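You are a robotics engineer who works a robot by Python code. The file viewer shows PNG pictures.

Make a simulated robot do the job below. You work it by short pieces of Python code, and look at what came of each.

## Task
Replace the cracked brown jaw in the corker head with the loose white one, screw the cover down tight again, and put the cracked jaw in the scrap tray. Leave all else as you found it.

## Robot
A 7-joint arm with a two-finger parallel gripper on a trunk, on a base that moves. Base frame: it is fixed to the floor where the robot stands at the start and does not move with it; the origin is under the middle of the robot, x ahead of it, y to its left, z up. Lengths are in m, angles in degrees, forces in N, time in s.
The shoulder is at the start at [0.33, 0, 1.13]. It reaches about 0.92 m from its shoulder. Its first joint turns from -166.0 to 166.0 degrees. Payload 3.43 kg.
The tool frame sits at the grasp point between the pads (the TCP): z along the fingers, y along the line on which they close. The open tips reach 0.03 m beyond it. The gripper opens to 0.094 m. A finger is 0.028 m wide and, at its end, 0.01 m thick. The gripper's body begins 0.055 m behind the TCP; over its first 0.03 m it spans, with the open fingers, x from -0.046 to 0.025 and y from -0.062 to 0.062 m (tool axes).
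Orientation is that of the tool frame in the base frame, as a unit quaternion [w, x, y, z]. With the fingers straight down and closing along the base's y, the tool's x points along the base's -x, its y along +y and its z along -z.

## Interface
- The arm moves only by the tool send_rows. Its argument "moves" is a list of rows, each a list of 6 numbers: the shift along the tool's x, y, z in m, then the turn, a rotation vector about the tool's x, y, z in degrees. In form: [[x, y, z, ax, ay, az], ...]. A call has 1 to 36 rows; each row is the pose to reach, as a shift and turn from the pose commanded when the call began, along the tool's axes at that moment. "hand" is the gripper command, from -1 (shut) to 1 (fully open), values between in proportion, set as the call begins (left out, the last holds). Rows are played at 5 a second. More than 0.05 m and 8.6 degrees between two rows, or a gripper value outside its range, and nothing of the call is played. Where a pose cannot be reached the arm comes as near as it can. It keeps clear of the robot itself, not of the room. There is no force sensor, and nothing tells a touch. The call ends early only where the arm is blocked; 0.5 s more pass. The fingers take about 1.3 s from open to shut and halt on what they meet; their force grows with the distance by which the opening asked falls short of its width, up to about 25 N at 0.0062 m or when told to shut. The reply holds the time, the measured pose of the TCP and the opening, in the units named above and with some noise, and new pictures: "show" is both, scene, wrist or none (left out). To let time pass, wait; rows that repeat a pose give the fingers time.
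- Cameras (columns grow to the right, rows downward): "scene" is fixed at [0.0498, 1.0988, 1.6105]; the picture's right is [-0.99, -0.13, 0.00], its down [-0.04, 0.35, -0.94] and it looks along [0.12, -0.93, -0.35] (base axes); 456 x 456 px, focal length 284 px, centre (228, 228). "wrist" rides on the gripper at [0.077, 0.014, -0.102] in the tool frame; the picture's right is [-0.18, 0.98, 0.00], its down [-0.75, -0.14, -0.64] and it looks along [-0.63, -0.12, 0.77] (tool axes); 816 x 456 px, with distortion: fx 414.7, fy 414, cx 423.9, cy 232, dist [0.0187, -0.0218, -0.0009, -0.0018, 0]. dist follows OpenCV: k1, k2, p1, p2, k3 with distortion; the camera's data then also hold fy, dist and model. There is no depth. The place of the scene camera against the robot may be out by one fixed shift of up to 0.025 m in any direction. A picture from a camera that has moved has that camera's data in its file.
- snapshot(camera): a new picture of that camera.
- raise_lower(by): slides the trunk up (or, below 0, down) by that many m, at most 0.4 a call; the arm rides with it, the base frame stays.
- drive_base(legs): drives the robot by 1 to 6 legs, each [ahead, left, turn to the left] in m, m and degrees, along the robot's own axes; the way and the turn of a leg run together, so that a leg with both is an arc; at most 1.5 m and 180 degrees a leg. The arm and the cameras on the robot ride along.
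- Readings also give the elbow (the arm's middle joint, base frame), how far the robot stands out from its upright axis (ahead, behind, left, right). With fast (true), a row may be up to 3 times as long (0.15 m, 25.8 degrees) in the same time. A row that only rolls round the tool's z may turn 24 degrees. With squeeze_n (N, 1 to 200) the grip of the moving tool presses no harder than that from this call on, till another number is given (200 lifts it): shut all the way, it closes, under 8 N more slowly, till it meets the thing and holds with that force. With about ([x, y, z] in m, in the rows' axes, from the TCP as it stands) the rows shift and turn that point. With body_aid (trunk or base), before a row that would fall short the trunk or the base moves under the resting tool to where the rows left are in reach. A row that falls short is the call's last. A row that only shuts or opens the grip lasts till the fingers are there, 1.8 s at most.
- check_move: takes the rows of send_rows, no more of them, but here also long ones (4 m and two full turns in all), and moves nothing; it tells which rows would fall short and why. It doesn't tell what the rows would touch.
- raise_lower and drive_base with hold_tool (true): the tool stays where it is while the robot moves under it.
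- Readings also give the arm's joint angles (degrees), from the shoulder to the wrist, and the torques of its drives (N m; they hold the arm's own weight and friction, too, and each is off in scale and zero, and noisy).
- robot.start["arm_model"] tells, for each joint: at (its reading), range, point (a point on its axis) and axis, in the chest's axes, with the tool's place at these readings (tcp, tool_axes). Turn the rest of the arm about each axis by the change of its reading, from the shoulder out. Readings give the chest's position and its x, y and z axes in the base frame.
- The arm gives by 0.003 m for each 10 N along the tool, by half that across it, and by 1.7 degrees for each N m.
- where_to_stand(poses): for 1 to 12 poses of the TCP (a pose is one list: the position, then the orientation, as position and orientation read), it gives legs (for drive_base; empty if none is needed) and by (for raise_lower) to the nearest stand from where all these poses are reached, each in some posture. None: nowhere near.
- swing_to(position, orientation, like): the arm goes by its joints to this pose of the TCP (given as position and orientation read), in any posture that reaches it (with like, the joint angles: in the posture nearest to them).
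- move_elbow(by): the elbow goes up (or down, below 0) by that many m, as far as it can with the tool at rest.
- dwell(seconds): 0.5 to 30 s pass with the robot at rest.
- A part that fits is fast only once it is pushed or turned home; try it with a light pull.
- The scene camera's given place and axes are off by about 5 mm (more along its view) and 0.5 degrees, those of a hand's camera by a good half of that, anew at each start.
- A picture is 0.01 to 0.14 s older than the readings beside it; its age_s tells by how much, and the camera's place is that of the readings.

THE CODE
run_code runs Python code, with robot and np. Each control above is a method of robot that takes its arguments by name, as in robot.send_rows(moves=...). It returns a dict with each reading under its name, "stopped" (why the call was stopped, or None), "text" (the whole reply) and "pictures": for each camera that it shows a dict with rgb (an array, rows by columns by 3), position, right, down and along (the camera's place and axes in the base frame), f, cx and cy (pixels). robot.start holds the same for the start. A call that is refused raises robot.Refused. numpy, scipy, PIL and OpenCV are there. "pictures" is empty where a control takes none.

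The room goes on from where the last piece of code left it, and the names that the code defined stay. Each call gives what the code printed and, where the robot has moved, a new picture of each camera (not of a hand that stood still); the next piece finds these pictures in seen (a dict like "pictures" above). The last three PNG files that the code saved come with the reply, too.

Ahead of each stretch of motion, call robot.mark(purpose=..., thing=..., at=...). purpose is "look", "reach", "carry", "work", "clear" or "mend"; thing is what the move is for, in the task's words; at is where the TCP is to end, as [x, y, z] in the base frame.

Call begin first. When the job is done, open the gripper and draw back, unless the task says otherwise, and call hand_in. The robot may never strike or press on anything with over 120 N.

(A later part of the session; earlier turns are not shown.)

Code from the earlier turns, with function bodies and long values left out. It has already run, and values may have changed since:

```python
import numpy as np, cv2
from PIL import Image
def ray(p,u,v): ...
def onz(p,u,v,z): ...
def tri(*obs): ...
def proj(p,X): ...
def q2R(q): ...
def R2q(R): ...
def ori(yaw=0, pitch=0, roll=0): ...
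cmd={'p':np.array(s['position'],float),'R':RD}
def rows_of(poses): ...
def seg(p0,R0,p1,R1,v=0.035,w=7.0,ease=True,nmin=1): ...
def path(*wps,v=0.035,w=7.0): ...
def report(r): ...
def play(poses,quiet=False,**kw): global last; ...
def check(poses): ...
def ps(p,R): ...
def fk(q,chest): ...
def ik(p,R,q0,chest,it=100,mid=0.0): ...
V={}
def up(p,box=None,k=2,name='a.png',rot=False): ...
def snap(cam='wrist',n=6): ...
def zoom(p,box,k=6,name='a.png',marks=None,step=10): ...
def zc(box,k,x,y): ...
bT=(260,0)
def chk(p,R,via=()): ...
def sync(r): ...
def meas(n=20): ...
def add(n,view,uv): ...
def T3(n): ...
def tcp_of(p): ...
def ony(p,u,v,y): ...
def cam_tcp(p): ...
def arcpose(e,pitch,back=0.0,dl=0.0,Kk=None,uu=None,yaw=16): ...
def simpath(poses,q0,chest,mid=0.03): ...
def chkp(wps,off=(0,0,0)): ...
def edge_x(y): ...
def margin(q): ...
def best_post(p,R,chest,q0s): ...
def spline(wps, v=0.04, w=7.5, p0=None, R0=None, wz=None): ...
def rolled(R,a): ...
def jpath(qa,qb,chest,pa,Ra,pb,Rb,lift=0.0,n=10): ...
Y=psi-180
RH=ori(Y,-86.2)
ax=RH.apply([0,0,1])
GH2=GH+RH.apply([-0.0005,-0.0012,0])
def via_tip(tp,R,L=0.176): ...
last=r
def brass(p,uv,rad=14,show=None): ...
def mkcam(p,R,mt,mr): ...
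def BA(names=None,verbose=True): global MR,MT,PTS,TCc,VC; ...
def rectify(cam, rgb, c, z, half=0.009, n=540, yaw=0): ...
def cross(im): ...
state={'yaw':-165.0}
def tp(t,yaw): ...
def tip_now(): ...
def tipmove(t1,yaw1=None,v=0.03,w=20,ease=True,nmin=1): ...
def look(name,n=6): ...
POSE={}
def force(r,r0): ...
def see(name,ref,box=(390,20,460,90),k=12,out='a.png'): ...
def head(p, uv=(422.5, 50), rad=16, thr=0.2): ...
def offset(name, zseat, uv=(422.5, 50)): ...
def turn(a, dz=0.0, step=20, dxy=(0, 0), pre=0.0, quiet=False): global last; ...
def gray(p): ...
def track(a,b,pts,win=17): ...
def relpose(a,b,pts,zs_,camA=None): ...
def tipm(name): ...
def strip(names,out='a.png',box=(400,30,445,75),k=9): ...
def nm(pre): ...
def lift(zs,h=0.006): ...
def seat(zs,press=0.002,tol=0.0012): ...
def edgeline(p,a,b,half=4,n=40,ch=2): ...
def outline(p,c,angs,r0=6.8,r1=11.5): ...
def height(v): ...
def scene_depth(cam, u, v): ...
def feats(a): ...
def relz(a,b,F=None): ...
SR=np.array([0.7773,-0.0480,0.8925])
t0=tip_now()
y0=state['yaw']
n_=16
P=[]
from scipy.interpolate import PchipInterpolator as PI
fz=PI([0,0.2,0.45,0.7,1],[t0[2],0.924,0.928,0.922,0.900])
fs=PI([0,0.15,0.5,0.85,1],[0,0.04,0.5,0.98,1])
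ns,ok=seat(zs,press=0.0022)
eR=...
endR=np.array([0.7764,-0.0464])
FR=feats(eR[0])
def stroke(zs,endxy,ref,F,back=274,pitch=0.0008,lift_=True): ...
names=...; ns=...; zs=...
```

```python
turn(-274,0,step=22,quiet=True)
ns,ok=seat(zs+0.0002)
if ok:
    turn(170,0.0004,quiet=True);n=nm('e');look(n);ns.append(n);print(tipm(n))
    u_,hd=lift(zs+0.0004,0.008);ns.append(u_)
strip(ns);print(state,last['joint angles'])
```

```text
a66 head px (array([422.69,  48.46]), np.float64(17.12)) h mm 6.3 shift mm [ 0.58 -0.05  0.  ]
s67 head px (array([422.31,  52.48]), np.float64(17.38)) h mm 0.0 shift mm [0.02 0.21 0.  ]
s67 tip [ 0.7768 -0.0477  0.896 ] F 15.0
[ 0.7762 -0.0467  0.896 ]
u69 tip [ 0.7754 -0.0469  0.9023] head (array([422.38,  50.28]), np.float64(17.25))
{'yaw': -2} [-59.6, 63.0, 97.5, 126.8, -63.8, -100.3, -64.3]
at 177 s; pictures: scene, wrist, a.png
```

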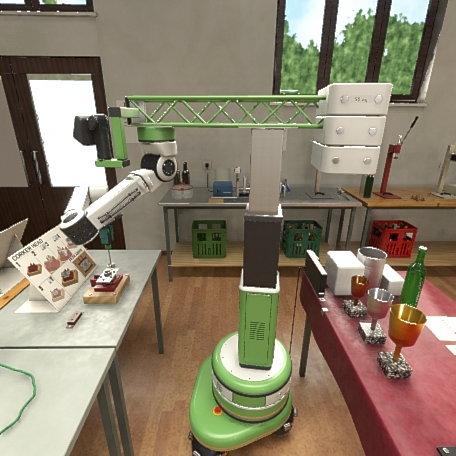

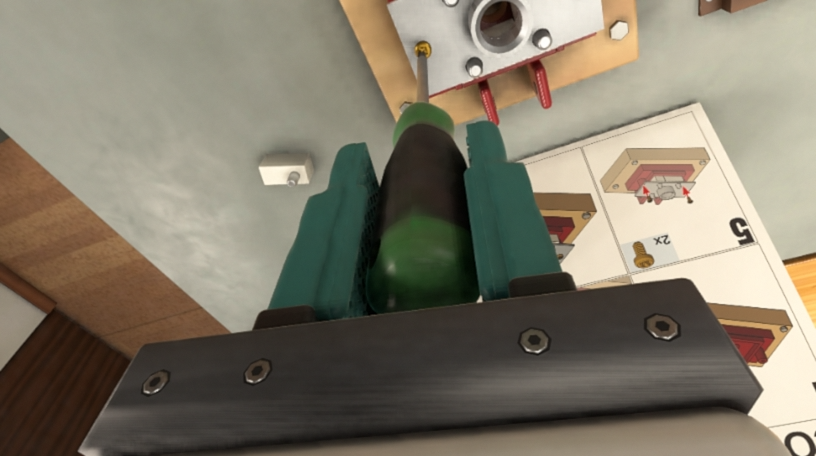

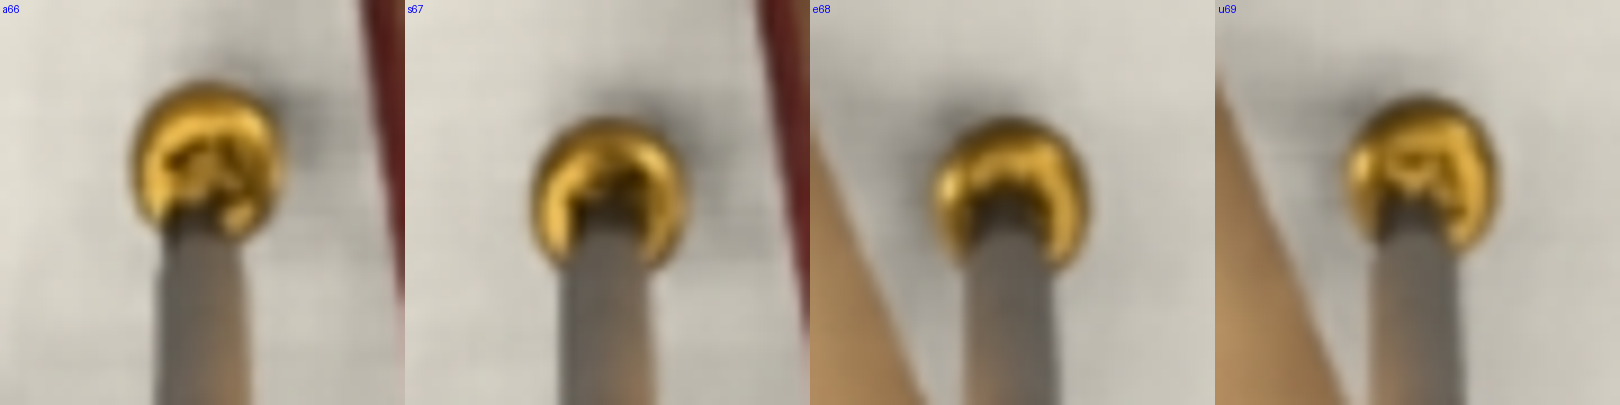

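```python
robot.mark(purpose='carry',thing='screwdriver to the table edge',at=[float(a) for a in GH2])
turn(-110,0.004,step=22,quiet=True)
Wb=[via_tip([0.777,-0.04,0.93],ori(-125)),via_tip([0.775,0.07,0.94],ori(-150,-3)),via_tip([0.82,0.23,0.935],ori(-160,-20)),via_tip([0.83,0.33,0.915],ori(-160,-45)),via_tip([0.80,0.33,0.885],ori(-170,-68)),(GH2+[0,0,0.035],RH)]
P=spline(Wb);print(len(P));check(P+[(GH2,RH)])
o=simpath(P+[(GH2,RH)],last['joint angles'],np.array(last['chest position']),0.0);print([a[0].round(0).tolist() for a in o[::3]],o[-1][0].round(0))
```

```text
22
every row is in reach
[[-54.0, 82.0, 106.0, 126.0, -74.0, -82.0, 41.0], [-58.0, 88.0, 105.0, 129.0, -77.0, -80.0, 62.0], [-77.0, 94.0, 108.0, 132.0, -74.0, -73.0, 95.0], [-95.0, 98.0, 113.0, 130.0, -62.0, -58.0, 116.0], [-116.0, 89.0, 121.0, 132.0, -29.0, -42.0, 117.0], [-140.0, 75.0, 132.0, 122.0, 1.0, -10.0, 121.0], [-152.0, 60.0, 132.0, 96.0, 17.0, 33.0, 126.0], [-148.0, 48.0, 125.0, 70.0, 22.0, 65.0, 132.0]] [-144.   43.  121.   58.   24.   71.  135.]
at 179 s; pictures: scene, wrist
```

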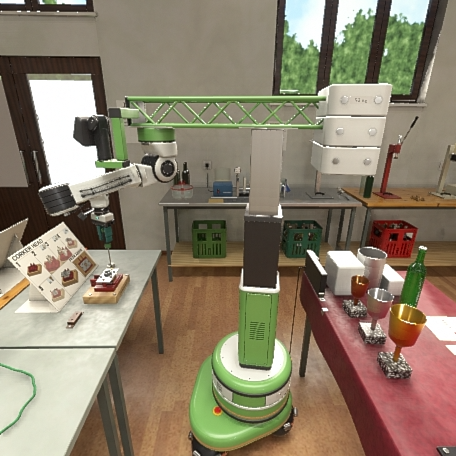

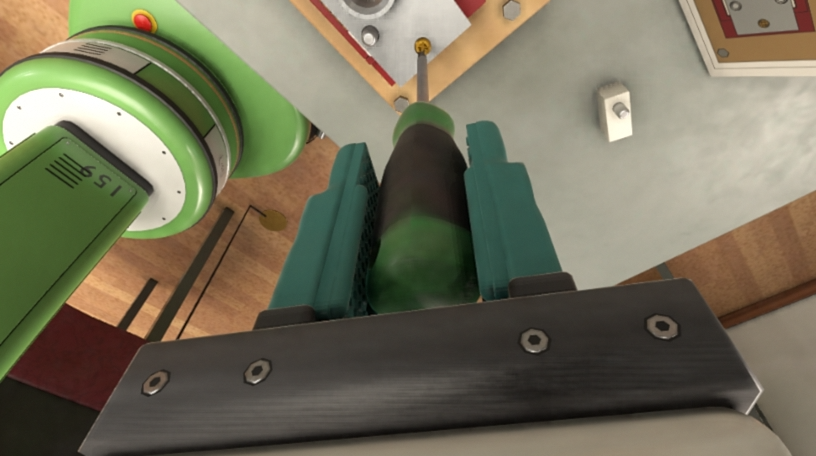

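```python
look('J2')
r=play(P)
if 'out of reach' in r['text']: print(r['text'])
look('h4');print(POSE['h4'][0],cam_tcp(V['h3'])[0])
```

```text
t 183.8 pos [0.5883, 0.2841, 0.8539] err [-0.6712 -3.2657 -1.5407] rot err [-0.2673  0.0519  0.2706] open 0.0332 stopped None
  q [-141.2, 51.5, 131.3, 66.1, 8.9, 65.0, 140.0] tq [1.33, 13.75, -5.87, 3.4, -1.03, 0.88, -0.06] elbow [0.2775, 0.1952, 1.1595] chest [0.4739, -0.0, 1.4096]
[0.5883 0.2849 0.8535] [0.5884 0.2859 0.8208]
at 184 s; pictures: scene, wrist
```

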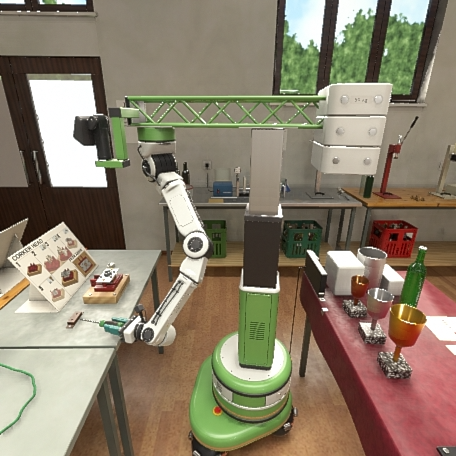

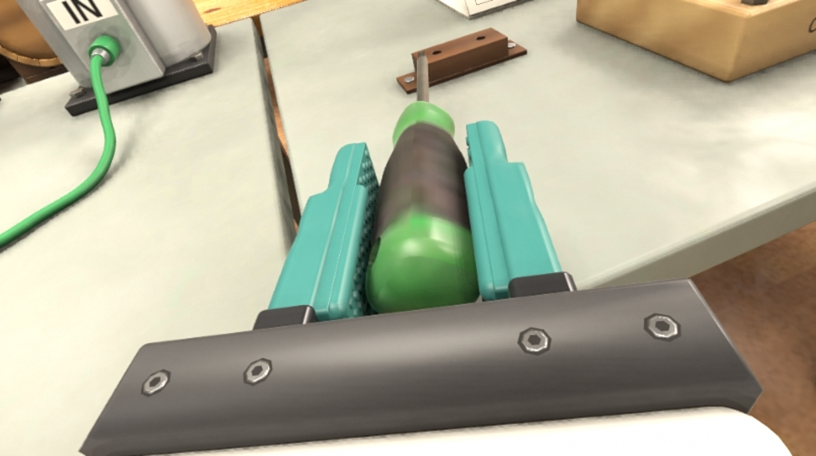

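```python
bias=POSE['h4'][0]-cmd['p'];print(bias)
G5=np.array([0.5884,0.2860,0.8212])-bias
r=play(path((G5,RH,0.012)))
robot.mark(purpose='clear',thing='screwdriver',at=[float(a) for a in G5-0.075*ax])
r=play([(G5,RH)],hand=0.25)
look('h5',3)
Wc=[(G5-0.04*ax+[0,0,0.003],RH,0.02),(G5-0.07*ax+[0,0,0.03],ori(Y,-82),0.025),(np.array([0.57,0.32,0.915]),rolled(ori(-175,-66),-10)),(np.array([0.66,0.30,0.98]),rolled(ori(-160,-45),-35)),(np.array([0.73,0.20,1.00]),rolled(ori(-160,-20),-75)),(np.array([0.745,0.08,1.0]),ori(-45,-4)),(np.array([0.755,0.0,0.975]),ori(8.4))]
P=spline(Wc,w=8);print(len(P));check(P)
o=simpath(P,last['joint angles'],np.array(last['chest position']),0.0);print([a[0].round(0).tolist() for a in o[::3]],o[-1][0].round(0))
```

```text
[-0.0006 -0.0024 -0.0019]
t 185.1 pos [0.5873, 0.2851, 0.8229] err [-1.7318 -3.3442 -0.2196] rot err [-0.3376  0.1373  0.3616] open 0.0332 stopped None
  q [-138.2, 46.4, 128.0, 55.8, 11.4, 70.2, 141.0] tq [1.11, 13.61, -5.29, 3.12, -0.86, 0.89, -0.04] elbow [0.3046, 0.1912, 1.1384] chest [0.474, 0.0001, 1.4095]
t 186.0 pos [0.5881, 0.2862, 0.8221] err [-0.9318 -2.2442 -1.0196] rot err [-0.3376  0.1373  0.3616] open 0.0582 stopped None
  q [-138.0, 46.4, 127.7, 55.5, 11.4, 70.4, 141.0] tq [1.32, 12.36, -5.55, 2.31, -0.75, 0.84, -0.05] elbow [0.3054, 0.1916, 1.1375] chest [0.474, 0.0001, 1.4095]
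33
would fall short: row 30 (row 30: joint 3, 6 at its end (1 is at the shoulder); short by 0.009 m and 261.0 degrees; another posture of the arm reaches the last pose; with body_aid the robot looks for a place from which the rows are in reach)
[[-138.0, 47.0, 127.0, 54.0, 12.0, 72.0, 141.0], [-143.0, 53.0, 131.0, 60.0, 11.0, 72.0, 140.0], [-147.0, 68.0, 137.0, 89.0, 2.0, 39.0, 130.0], [-143.0, 76.0, 136.0, 109.0, -13.0, 6.0, 120.0], [-138.0, 75.0, 129.0, 121.0, -28.0, -24.0, 112.0], [-135.0, 65.0, 119.0, 127.0, -36.0, -54.0, 100.0], [-127.0, 52.0, 111.0, 129.0, -38.0, -80.0, 82.0], [-118.0, 39.0, 106.0, 131.0, -32.0, -104.0, 60.0], [-102.0, 35.0, 101.0, 127.0, -35.0, -115.0, 30.0], [-96.0, 35.0, 102.0, 126.0, -37.0, -115.0, -1.0], [-98.0, 29.0, 105.0, 126.0, -31.0, -115.0, -22.0]] [-100.   26.  108.  126.  -28. -115.  -30.]
at 186 s; pictures: scene, wrist
```

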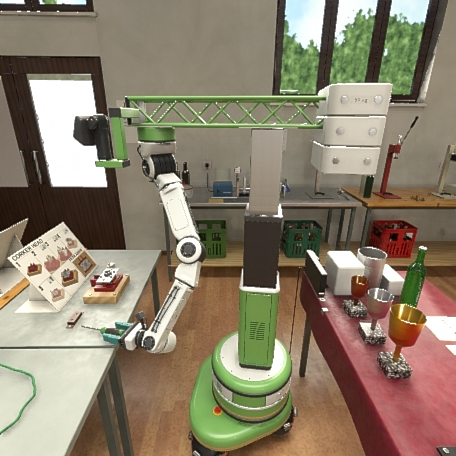

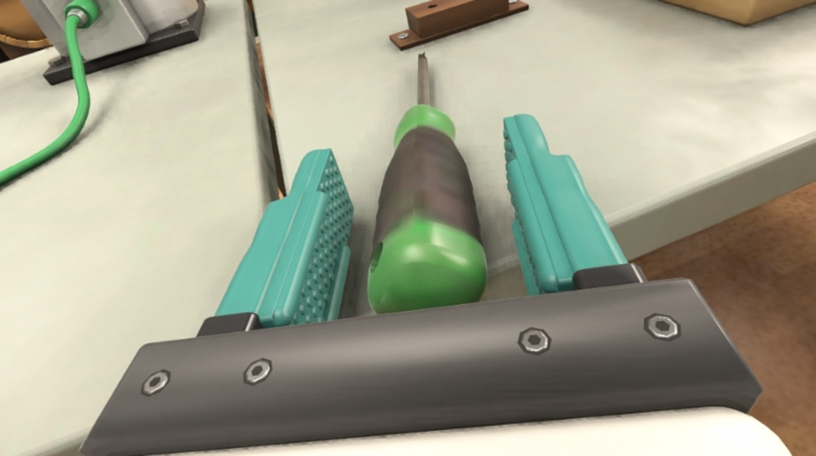

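```python
base_=[(G5-0.04*ax+[0,0,0.003],RH,0.02),(G5-0.07*ax+[0,0,0.03],ori(Y,-82),0.025)]
opts={}
for k,(ya,yb,yc) in dict(a=(-180,-172,-150),b=(-184,-178,-155),c=(-177,-168,-150)).items():
    Wc=base_+[(np.array([0.57,0.31,0.915]),ori(ya,-66)),(np.array([0.66,0.29,0.99]),ori(yb,-40)),(np.array([0.73,0.22,1.02]),ori(yc,-12)),(np.array([0.745,0.12,1.015]),ori(-80,0)),(np.array([0.755,0.0,0.975]),ori(8.4))]
    P=spline(Wc,w=8);opts[k]=P;print(k,len(P));check(P)
    o=simpath(P,last['joint angles'],np.array(last['chest position']),0.0);print([a[0].round(0).tolist() for a in o[::4]],o[-1][0].round(0))
```

```text
a 36
would fall short: row 33 (row 33: joint 3, 6 at its end (1 is at the shoulder); short by 0.008 m and 262.0 degrees; another posture of the arm reaches the last pose; with body_aid the robot looks for a place from which the rows are in reach)
[[-138.0, 47.0, 127.0, 54.0, 12.0, 72.0, 141.0], [-146.0, 60.0, 135.0, 71.0, 9.0, 62.0, 138.0], [-132.0, 85.0, 137.0, 117.0, -7.0, -2.0, 127.0], [-103.0, 95.0, 129.0, 127.0, -42.0, -42.0, 113.0], [-91.0, 90.0, 122.0, 124.0, -60.0, -62.0, 91.0], [-89.0, 81.0, 117.0, 123.0, -62.0, -74.0, 62.0], [-88.0, 72.0, 113.0, 123.0, -62.0, -82.0, 31.0], [-86.0, 62.0, 110.0, 124.0, -56.0, -91.0, -3.0], [-85.0, 50.0, 108.0, 124.0, -48.0, -99.0, -33.0]] [ -85.   43.  108.  123.  -42. -103.  -49.]
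b 37
would fall short: row 34 (row 34: joint 3, 6 at its end (1 is at the shoulder); short by 0.008 m and 261.0 degrees; another posture of the arm reaches the last pose; with body_aid the robot looks for a place from which the rows are in reach)
[[-138.0, 47.0, 127.0, 54.0, 12.0, 72.0, 141.0], [-145.0, 60.0, 134.0, 71.0, 10.0, 63.0, 138.0], [-128.0, 88.0, 138.0, 117.0, -6.0, 0.0, 124.0], [-97.0, 100.0, 134.0, 126.0, -40.0, -35.0, 109.0], [-85.0, 97.0, 128.0, 124.0, -61.0, -53.0, 91.0], [-84.0, 89.0, 122.0, 123.0, -64.0, -64.0, 62.0], [-83.0, 81.0, 118.0, 123.0, -66.0, -72.0, 33.0], [-81.0, 72.0, 114.0, 124.0, -61.0, -81.0, -1.0], [-79.0, 61.0, 112.0, 123.0, -55.0, -90.0, -33.0], [-79.0, 52.0, 110.0, 123.0, -48.0, -96.0, -57.0]] [-79.  52. 110. 123. -48. -96. -57.]
c 36
would fall short: row 33 (row 33: joint 3, 6 at its end (1 is at the shoulder); short by 0.008 m and 261.0 degrees; another posture of the arm reaches the last pose; with body_aid the robot looks for a place from which the rows are in reach)
[[-138.0, 47.0, 127.0, 54.0, 12.0, 72.0, 141.0], [-146.0, 60.0, 134.0, 71.0, 9.0, 62.0, 138.0], [-136.0, 82.0, 137.0, 116.0, -7.0, -1.0, 129.0], [-106.0, 92.0, 127.0, 127.0, -42.0, -45.0, 116.0], [-93.0, 86.0, 120.0, 124.0, -59.0, -66.0, 94.0], [-91.0, 77.0, 114.0, 124.0, -61.0, -78.0, 64.0], [-90.0, 68.0, 110.0, 123.0, -60.0, -87.0, 33.0], [-88.0, 57.0, 108.0, 125.0, -53.0, -96.0, 0.0], [-88.0, 45.0, 107.0, 124.0, -44.0, -104.0, -29.0]] [ -89.   38.  107.  124.  -38. -107.  -44.]
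at 186 s; pictures: scene, wrist
```

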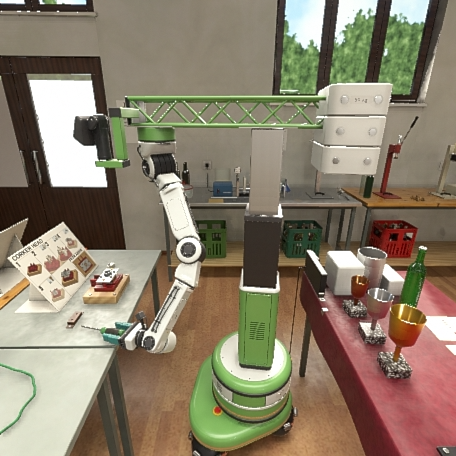

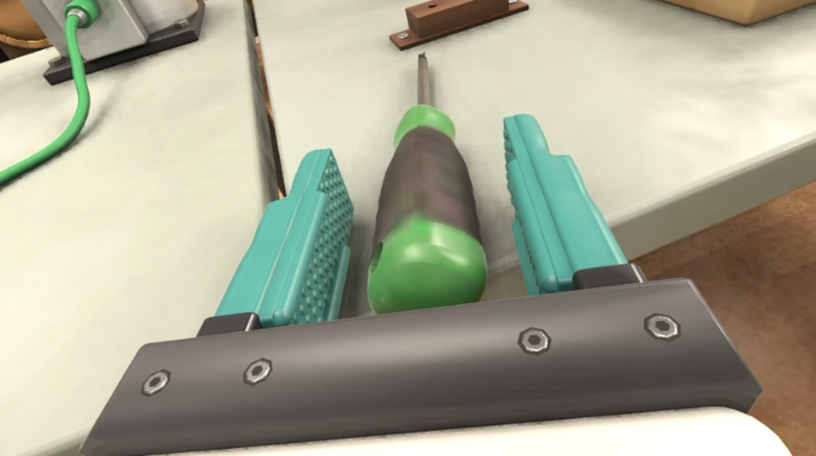

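```python
def rows_of(poses):
    out=[];prev=np.zeros(3)
    for p,R in poses:
        rv=(cmd['R'].inv()*R).as_rotvec(degrees=True);a=np.linalg.norm(rv)
        if a>1e-6:
            alt=rv*(a-360)/a
            if np.linalg.norm(alt-prev)<np.linalg.norm(rv-prev): rv=alt
        prev=rv;out.append([float(x) for x in list(cmd['R'].inv().apply(np.array(p)-cmd['p']))+list(rv)])
    return out
Wc=base_+[(np.array([0.57,0.31,0.915]),ori(-184,-66)),(np.array([0.66,0.29,0.99]),ori(-178,-40)),(np.array([0.73,0.22,1.02]),ori(-155,-12)),(np.array([0.745,0.12,1.015]),ori(-80,0)),(np.array([0.755,0.0,0.975]),ori(8.4))]
P=spline(Wc,w=8.3);print(len(P));rr=check(P)
if 'every row' in rr['text']:
    robot.mark(purpose='reach',thing='cover',at=[0.7705,0.0003,0.9225])
    r=play(P[:21],quiet=True) if len(P)>36 else None
    r=play(P[21:] if len(P)>36 else P)
    if 'out of reach' in r['text']: print(r['text'])
    look('C1');up(V['C1'],None,2,'a.png',True)
```

```text
36
every row is in reach
t 194.1 pos [0.7536, -0.0014, 0.9764] err [-1.4 -1.4  1.4] rot err [-0.2202 -0.1311  0.0897] open 0.0582 stopped None
  q [-82.7, 45.5, 108.2, 123.2, -43.7, -101.3, -51.5] tq [1.2, 7.68, -6.1, 5.76, -0.87, -0.09, 0.0] elbow [0.5425, 0.2498, 1.1438] chest [0.4742, -0.0, 1.4097]
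at 194 s; pictures: scene, wrist, a.png
```

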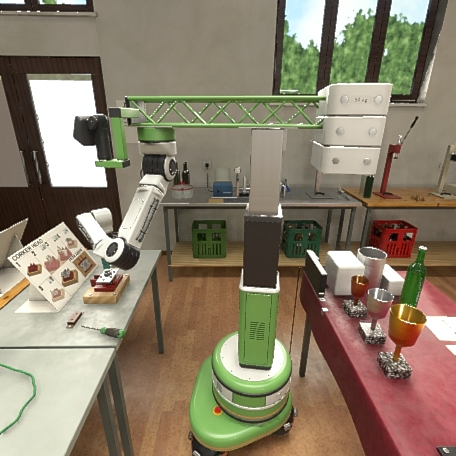

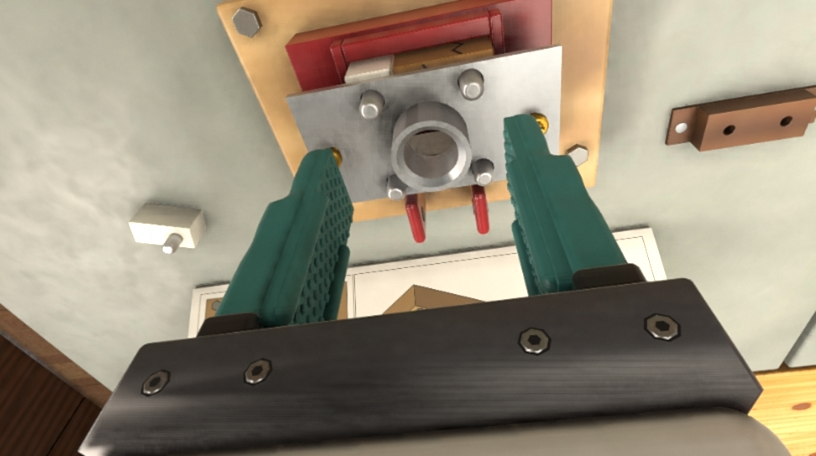

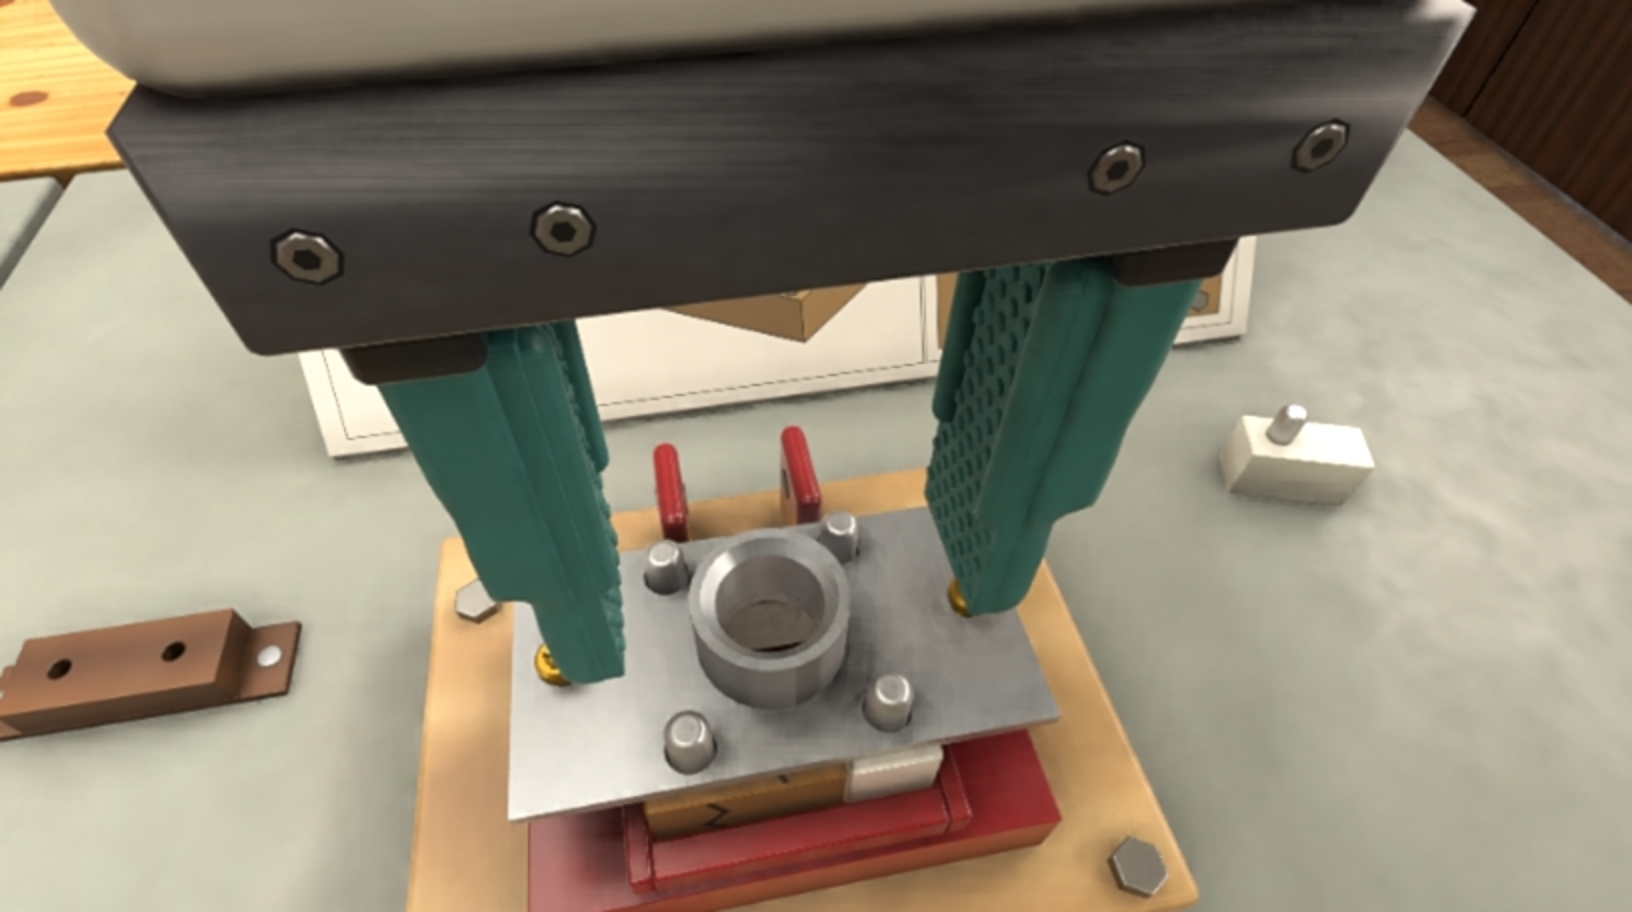

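```python
C1=V['C1'];zoom(C1,(270,0,590,215),5,'a.png');zoom(C1,(115,190,225,265),10,'b.png');zoom(V['J2'],(580,70,660,155),10,'c.png')
```

```text
at 194 s; pictures: a.png, b.png, c.png
```

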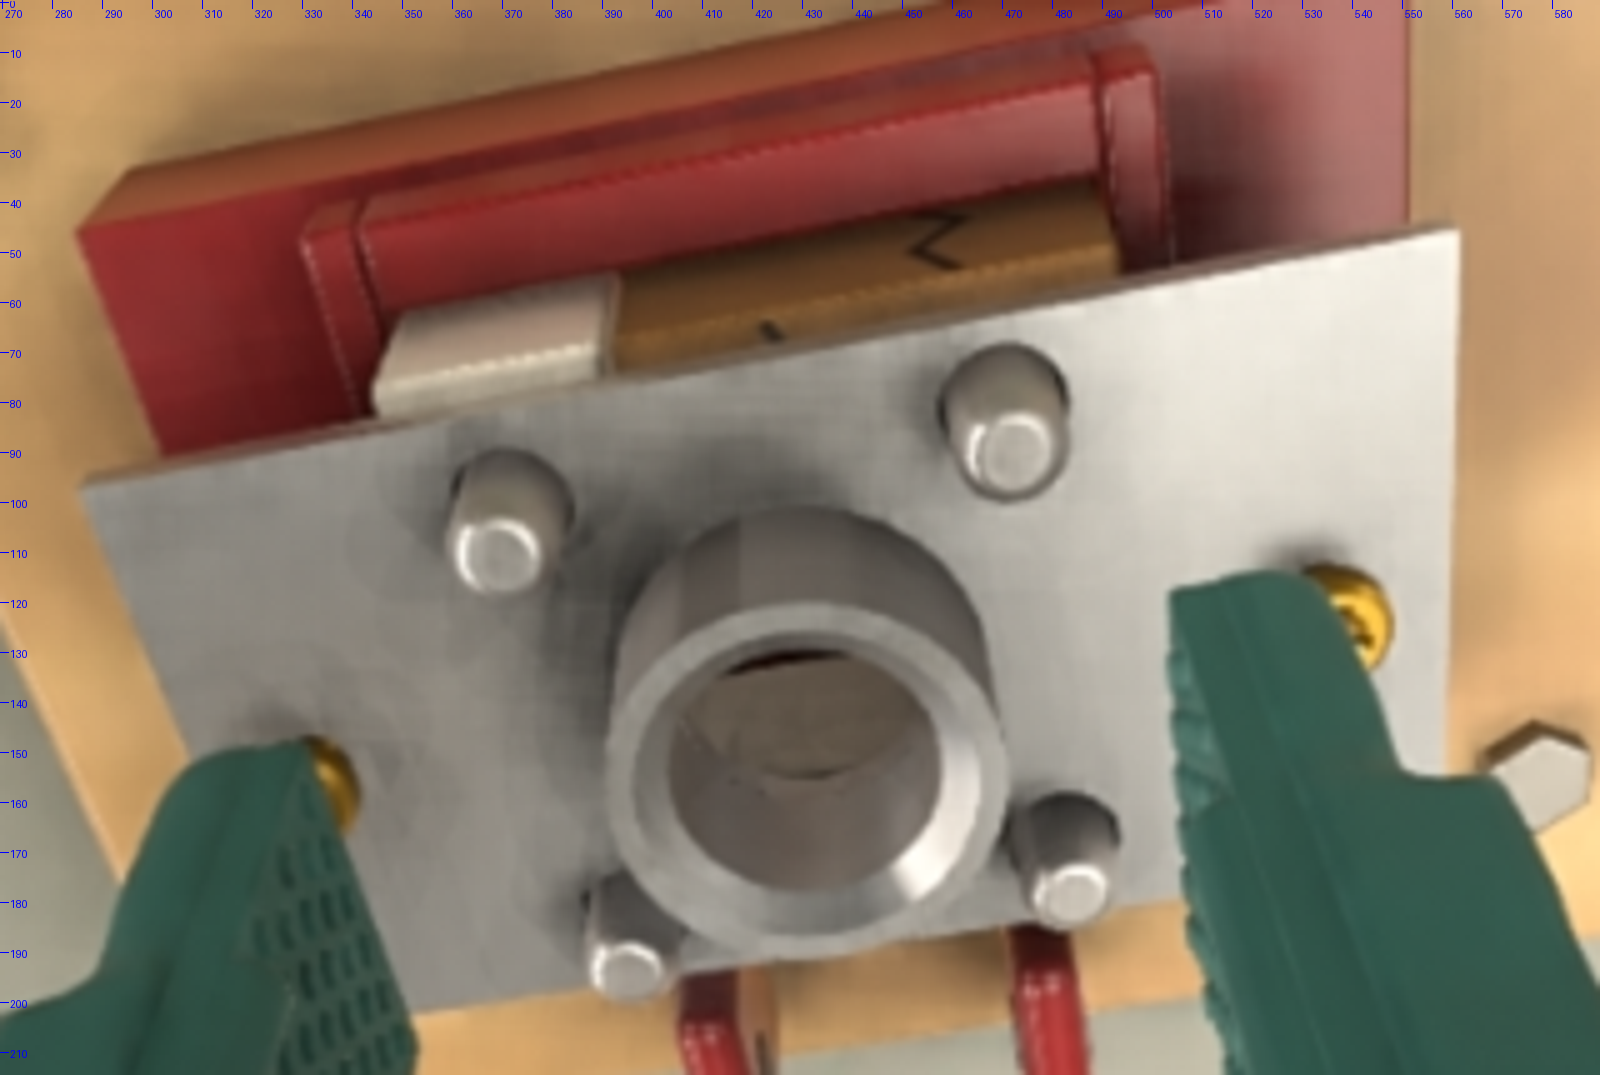

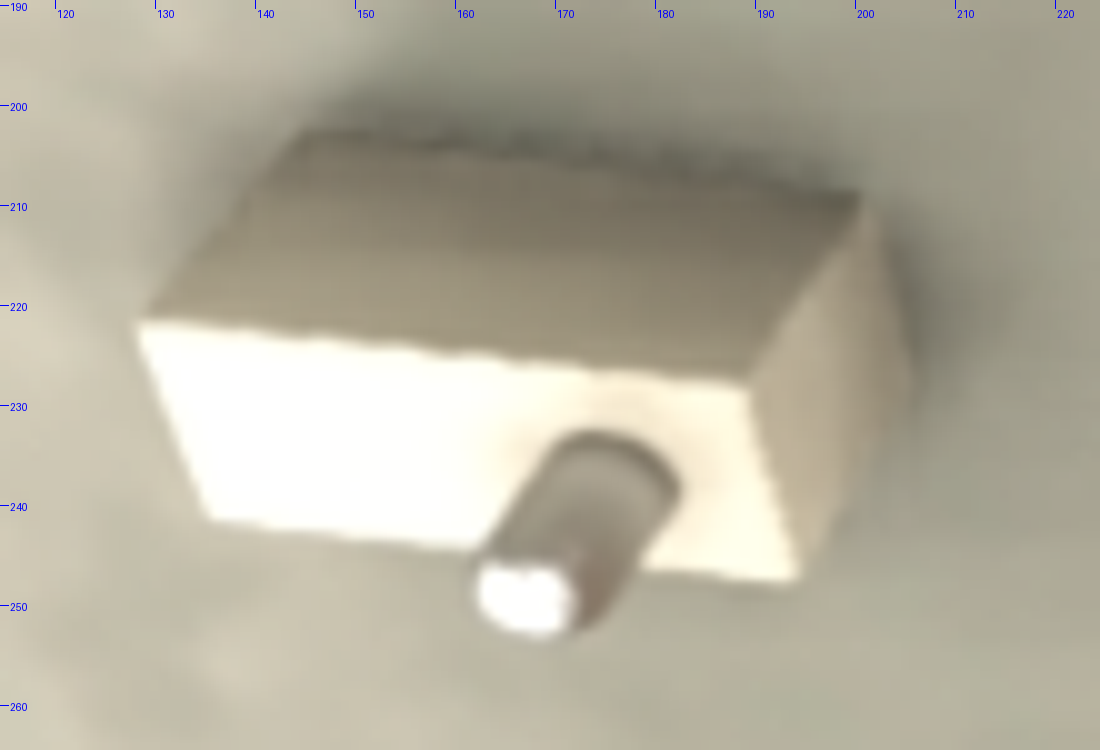

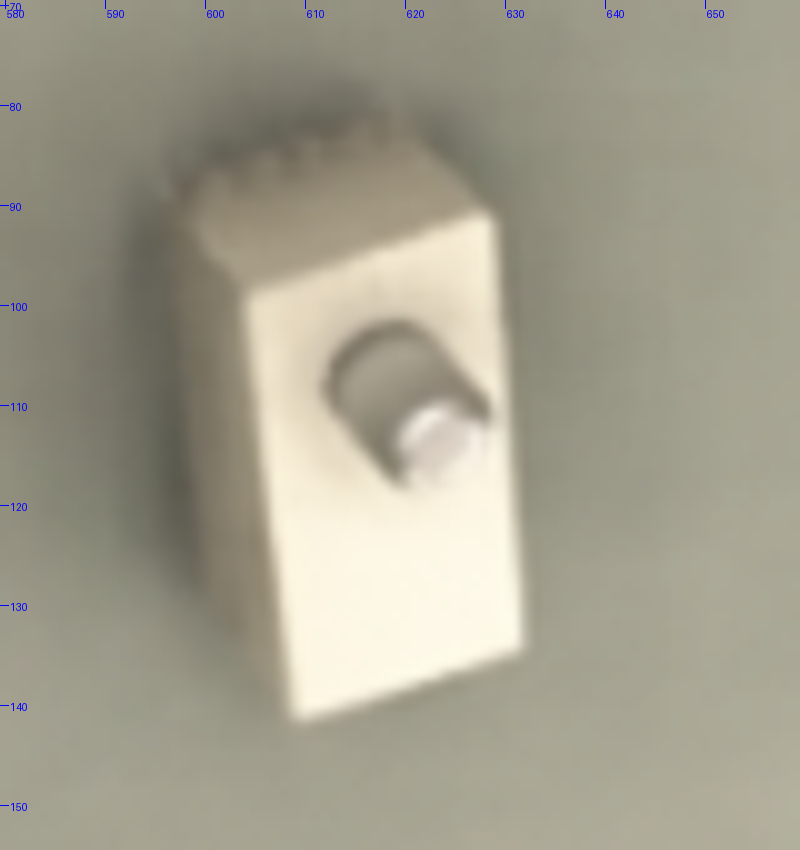

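```python
b1=(270,0);b2=(115,190);b3=(580,70)
for n,a in dict(covNR=(78,489),covNL=(1460,231),pinNR=(498,554),pinNL=(1011,449),pinFR=(627,968),pinFL=(1071,891),collar=(806,775)).items(): add(n,'C1',zc(b1,5,*a))
for n,a,b in [('jtopNR',(135,321),(293,722)),('jtopNL',(749,387),(246,297)),('jtopFR',(210,520),(525,650)),('jtopFL',(799,582),(494,211)),('jpin',(527,600),(443,443))]:
    add(n,'C1',zc(b2,10,*a));add(n,'J2',zc(b3,10,*b))
add('jbotNR','C1',zc(b2,10,304,128));add('jbotNL','C1',zc(b2,10,864,192))
add('h1','C1',(816-173/2-0.25,456-651/2-0.25));add('h2','C1',(816-59/2-0.25,456-668/2-0.25))
add('boltNR','C1',(816-1137/2-0.25,456-864/2-0.25))
for n,a,b in [('hsNR',(76,233),(84,295)),('frNR',(303,245),(264,293)),('frNL',(1153,67),(936,160)),('wjNR',(372,383),(317,416))]:
    add(n,'C1',zc(b1,5,*a));add(n,'top1',zc(bT,5,*b))
BA()
for n in PTS: print(n,PTS[n])
pc4=np.mean([PTS[k] for k in ('pinNR','pinNL','pinFR','pinFL')],0);print('pins centre',pc4)
dv=PTS['covNL']-PTS['covNR'];print('cover yaw',np.degrees(np.arctan2(-dv[0],dv[1])),np.linalg.norm(dv))
dv=PTS['jtopNL']-PTS['jtopNR']+PTS['jtopFL']-PTS['jtopFR'];print('jaw yaw',np.degrees(np.arctan2(-dv[0],dv[1])),np.linalg.norm(dv)/2,np.linalg.norm(PTS['jtopFL']-PTS['jtopNL']))
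```

```text
mount [0.0741 0.1624 1.6691] [ 0.0118 -0.1348 -0.0306] fing [0.0137 0.0005 0.0294] rms 0.5049871316824615
C1 [ 0.84 -0.43 -0.61] [-0.11 -0.   -0.03]
J2 [-0.02 -0.33  0.24] [-0.09 -0.01 -0.02]
L1 [-0.28 -0.16  0.15] [-0.03  0.03  0.01]
card [-0.51  0.2  -0.68] [0.02 0.11 0.07]
h3 [-0.    0.37  0.16] [ 0.05 -0.03  0.03]
rest1 [-0.45  0.49  0.22] [0.04 0.02 0.02]
sd1 [-0.03 -0.28  0.03] [-0.03 -0.    0.02]
sd2 [ 0.02 -0.38 -0.  ] [-0.01 -0.   -0.  ]
top1 [0.61 0.62 0.32] [ 0.04 -0.06 -0.02]
h1 [0.8104 0.2012 0.8182]
h2 [0.8051 0.2366 0.8183]
rc1 [0.7995 0.1836 0.8177]
rc2 [0.7895 0.2503 0.8175]
rc3 [0.8166 0.2543 0.8178]
rc4 [0.8264 0.1877 0.818 ]
rf1 [0.8019 0.1678 0.8035]
rf2 [0.787  0.266  0.8032]
rf3 [0.8139 0.27   0.8036]
sdtip [0.8412 0.2515 0.8066]
sdblack [0.8573 0.2562 0.8077]
sdneck [0.9401 0.2802 0.8118]
sdhole [1.0252 0.3023 0.8303]
pinFR [ 0.7949 -0.0174  0.9031]
pinFL [0.7878 0.0267 0.9021]
collar [0.7706 0.0009 0.909 ]
covFR [ 0.81   -0.055   0.8913]
covFL [0.7933 0.0663 0.8896]
jtopNR [ 0.8676 -0.2323  0.8259]
jtopNL [ 0.8763 -0.1886  0.8255]
jtopFR [ 0.8879 -0.2364  0.826 ]
jtopFL [ 0.8966 -0.1927  0.8258]
jbotNR [ 0.8678 -0.2322  0.801 ]
jbotNL [ 0.8771 -0.1905  0.7993]
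jpin [ 0.8845 -0.2026  0.8402]
boltFL [0.812  0.0932 0.8432]
sL [0.7629 0.0496 0.8937]
sR [ 0.7775 -0.0476  0.8931]
covNL [0.7305 0.057  0.8922]
covNR [ 0.7486 -0.0639  0.8915]
pinNL [0.7441 0.0194 0.9008]
pinNR [ 0.7519 -0.0253  0.9009]
boltNR [ 0.7286 -0.0912  0.8432]
hsNR [ 0.7372 -0.0708  0.8544]
frNR [ 0.7401 -0.0496  0.8493]
frNL [0.7227 0.0342 0.8679]
wjNR [ 0.7444 -0.0385  0.8792]
pins centre [0.7697 0.0008 0.9017]
cover yaw 8.52441972953747 0.12226154113451872
jaw yaw -11.227549369957027 0.0445747070242516 0.020722705161564457
at 194 s; pictures: none, as the robot has not moved
```

```python
CC=np.array([0.7703,0.0009,0.8912]);YC=8.5
bias=np.array([-0.0008,-0.0012,0.001])
r=play(path((np.array([CC[0],CC[1],0.938])-bias,ori(YC),0.02)),hand=0.02)
def plan(name,c,z,half=0.04,n=1000,out='a.png',circles=(),yaw=YC,grid=0.01,pts_=()):
    im=rectify(VC[name],V[name]['rgb'],c,z,half,n,yaw).copy();k=(n-1)/(2*half);cs,sn=np.cos(np.radians(yaw)),np.sin(np.radians(yaw))
    def px(X):
        dx,dy=X[0]-c[0],X[1]-c[1];a,b=dx*cs+dy*sn,-dx*sn+dy*cs;return (int(round(((half-b)*k)*16)),int(round((half-a)*k*16)))
    for X,rad in circles: cv2.circle(im,px(X),int(rad*k*16),(0,255,255),1,cv2.LINE_AA,4)
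    for X in pts_:
        q=px(X);cv2.drawMarker(im,(q[0]//16,q[1]//16),(0,0,255),cv2.MARKER_CROSS,12,1)
    for g_ in np.arange(-int(half/grid),int(half/grid)+1)*grid:
        q=int(round((half-g_)*k));cv2.line(im,(q,0),(q,10),(0,0,255));cv2.line(im,(0,q),(10,q),(0,0,255));cv2.putText(im,'%d'%round(g_*1000),(q+2,22),0,0.4,(0,0,255));cv2.putText(im,'%d'%round(g_*1000),(12,q+4),0,0.4,(0,0,255))
    if out: Image.fromarray(im).save(out)
    return im
look('C2');print(POSE['C2'][0])
plan('C2',CC,0.909,circles=[(CC,0.017),(CC,0.0142)],pts_=[POSE['C2'][0]]);
```

```text
t 195.3 pos [0.7692, 0.0006, 0.9366] err [-1.9 -1.5 -0.4] rot err [-0.2201 -0.1313 -0.1246] open 0.0484 stopped None
  q [-81.9, 44.2, 109.8, 116.3, -41.3, -96.0, -48.4] tq [1.15, 8.57, -6.26, 6.52, -0.78, 0.0, -0.09] elbow [0.5446, 0.2432, 1.1364] chest [0.4741, -0.0, 1.4097]
[ 0.7692 -0.0001  0.9364]
at 195 s; pictures: scene, wrist, a.png
```

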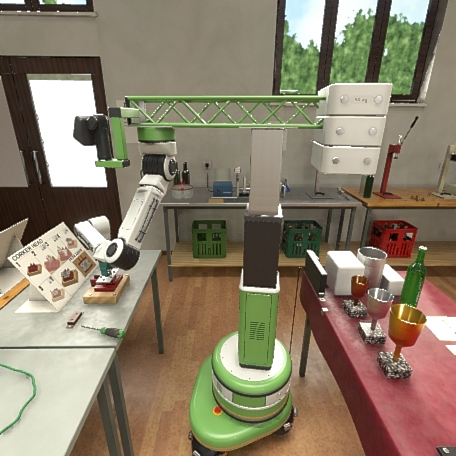

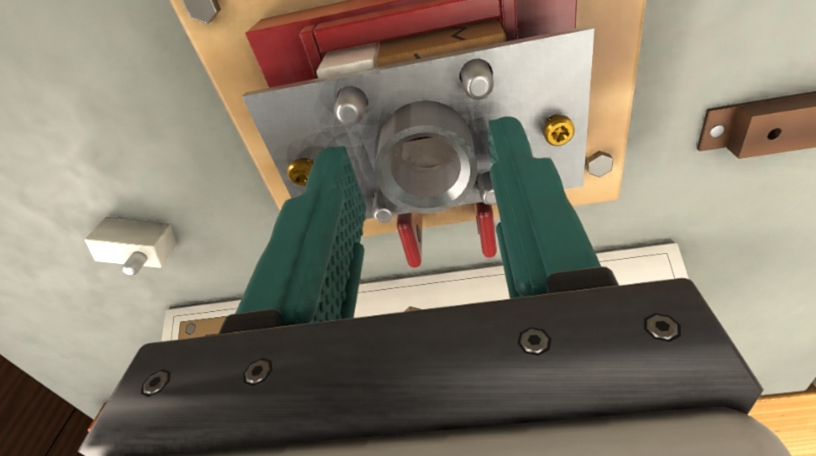

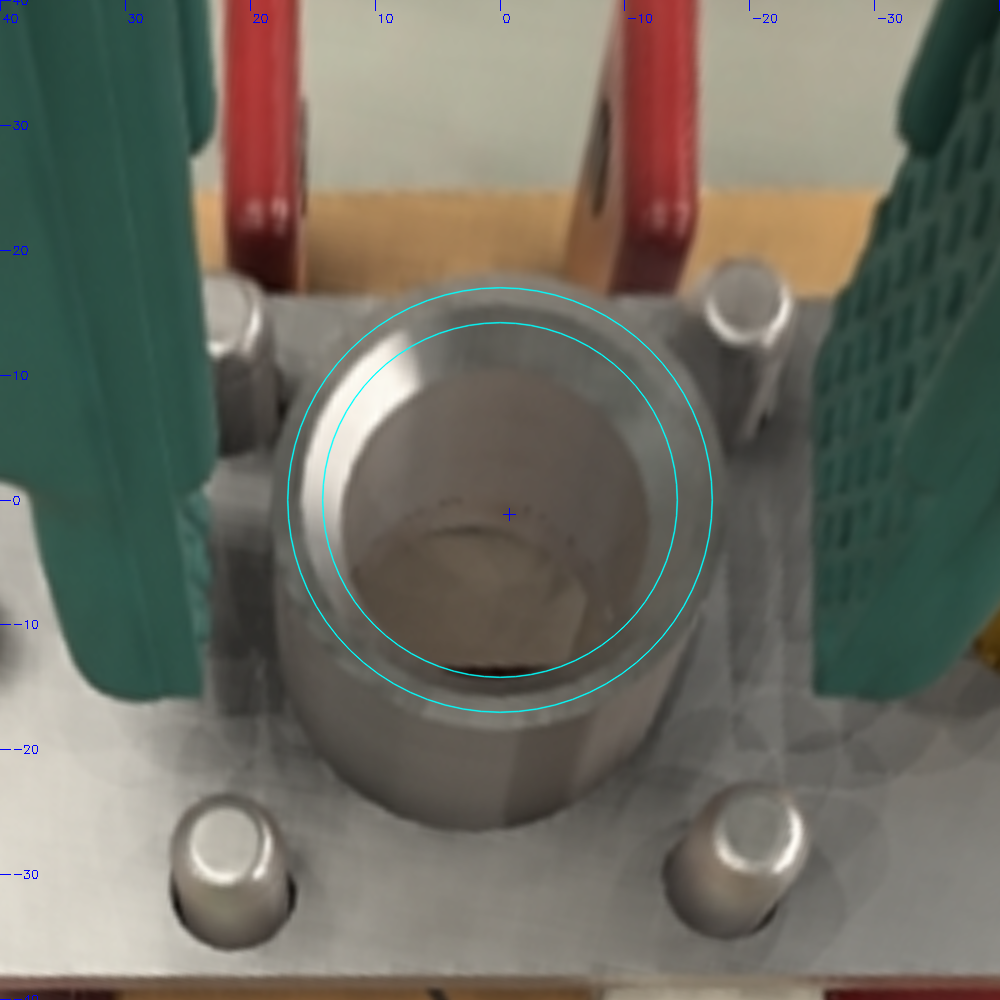

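```python
bias=POSE['C2'][0]-cmd['p']
GC=np.array([CC[0],CC[1],0.9228])-bias
r=play(path((GC,ori(YC),0.008)))
look('C3');print(POSE['C3'][0])
a=plan('C3',CC,0.909,half=0.03,n=700,circles=[(CC,0.0182),(CC,0.0157)],pts_=[POSE['C3'][0]],out=None)
if np.abs(POSE['C3'][0][:2]-CC[:2]).max()<0.0012:
    r=play([(GC,ori(YC))],hand=-1)
    look('C4');print(POSE['C4'][0])
    a=np.hstack([a,plan('C4',CC,0.909,half=0.03,n=700,circles=[(CC,0.0182),(CC,0.0157)],pts_=[POSE['C4'][0]],out=None)])
Image.fromarray(a).save('a.png')
```

```text
t 196.3 pos [0.772, 0.0018, 0.9238] err [-0.1896 -1.3098  0.445 ] rot err [-0.1143 -0.0085 -0.0103] open 0.0484 stopped None
  q [-82.2, 43.9, 110.7, 114.5, -40.6, -94.2, -47.6] tq [1.96, 8.04, -6.33, 6.19, -0.76, -0.01, 0.01] elbow [0.5407, 0.2387, 1.1337] chest [0.4741, -0.0, 1.4097]
[0.7722 0.0016 0.9239]
at 196 s; pictures: scene, wrist, a.png
```

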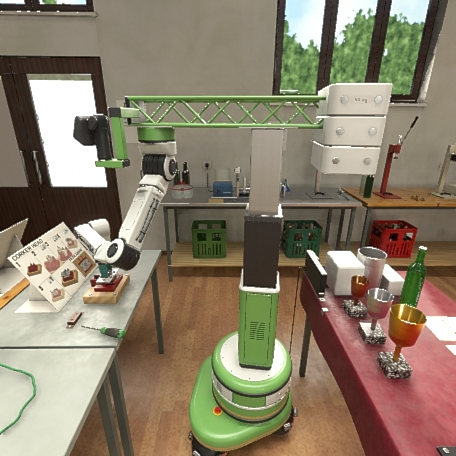

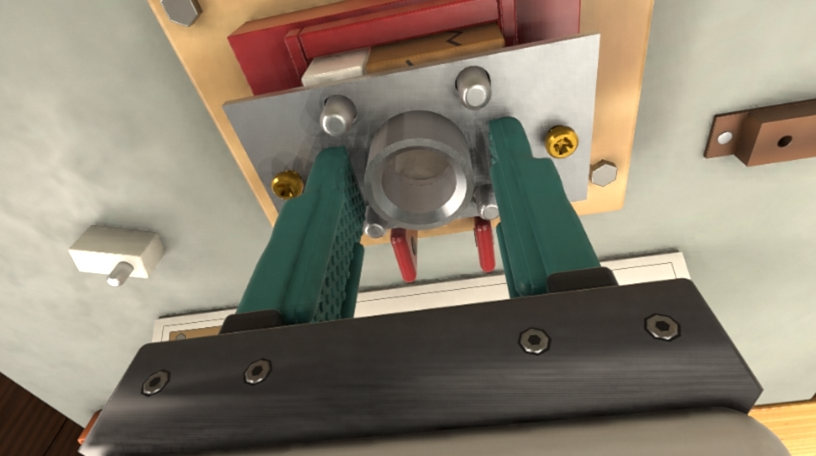

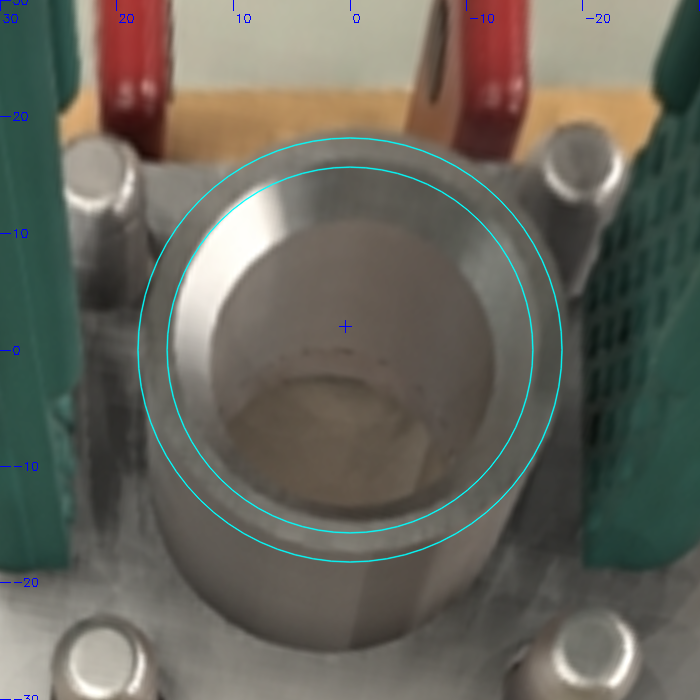

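```python
GC2=GC+[-0.0006,-0.0009,-0.0004]
r=play([(GC2,ori(YC))]*2,hand=-1)
if r['opening']>0.04: r=play([(GC2,ori(YC))]*2)
f0=last;look('C4');print(POSE['C4'][0])
robot.mark(purpose='carry',thing='cover',at=[0.8078,0.219,0.854])
r=play(path((GC2+[0,0,0.007],ori(YC),0.003)))
print(force(last,f0));look('C5');print(POSE['C5'][0])
zoom(V['C4'],(210,0,630,250),3.5,'a.png',step=20);zoom(V['C5'],(210,0,630,250),3.5,'b.png',step=20)
```

```text
t 197.7 pos [0.7723, 0.0002, 0.9235] err [ 0.7104 -2.0098  0.545 ] rot err [-0.1143 -0.0085 -0.1246] open 0.0356 stopped None
  q [-82.2, 43.9, 110.9, 114.5, -40.5, -94.3, -47.7] tq [1.56, 8.36, -7.14, 7.25, -1.03, 0.03, -0.03] elbow [0.5408, 0.2424, 1.1335] chest [0.4742, -0.0, 1.4097]
[0.7723 0.0004 0.924 ]
t 198.8 pos [0.7706, 0.0012, 0.9302] err [-0.9896 -1.0098  0.245 ] rot err [-0.1143 -0.0085 -0.1246] open 0.0356 stopped None
  q [-82.0, 44.1, 110.2, 115.5, -41.0, -95.3, -48.1] tq [0.94, 8.84, -7.09, 7.21, -1.08, -0.18, -0.1] elbow [0.5407, 0.2426, 1.133] chest [0.4742, -0.0, 1.4097]
(-0.11040821539258872, array([-0.62,  0.48,  0.05, -0.04, -0.05, -0.21, -0.07]))
[0.7704 0.001  0.9315]
at 199 s; pictures: scene, wrist, a.png, b.png
```

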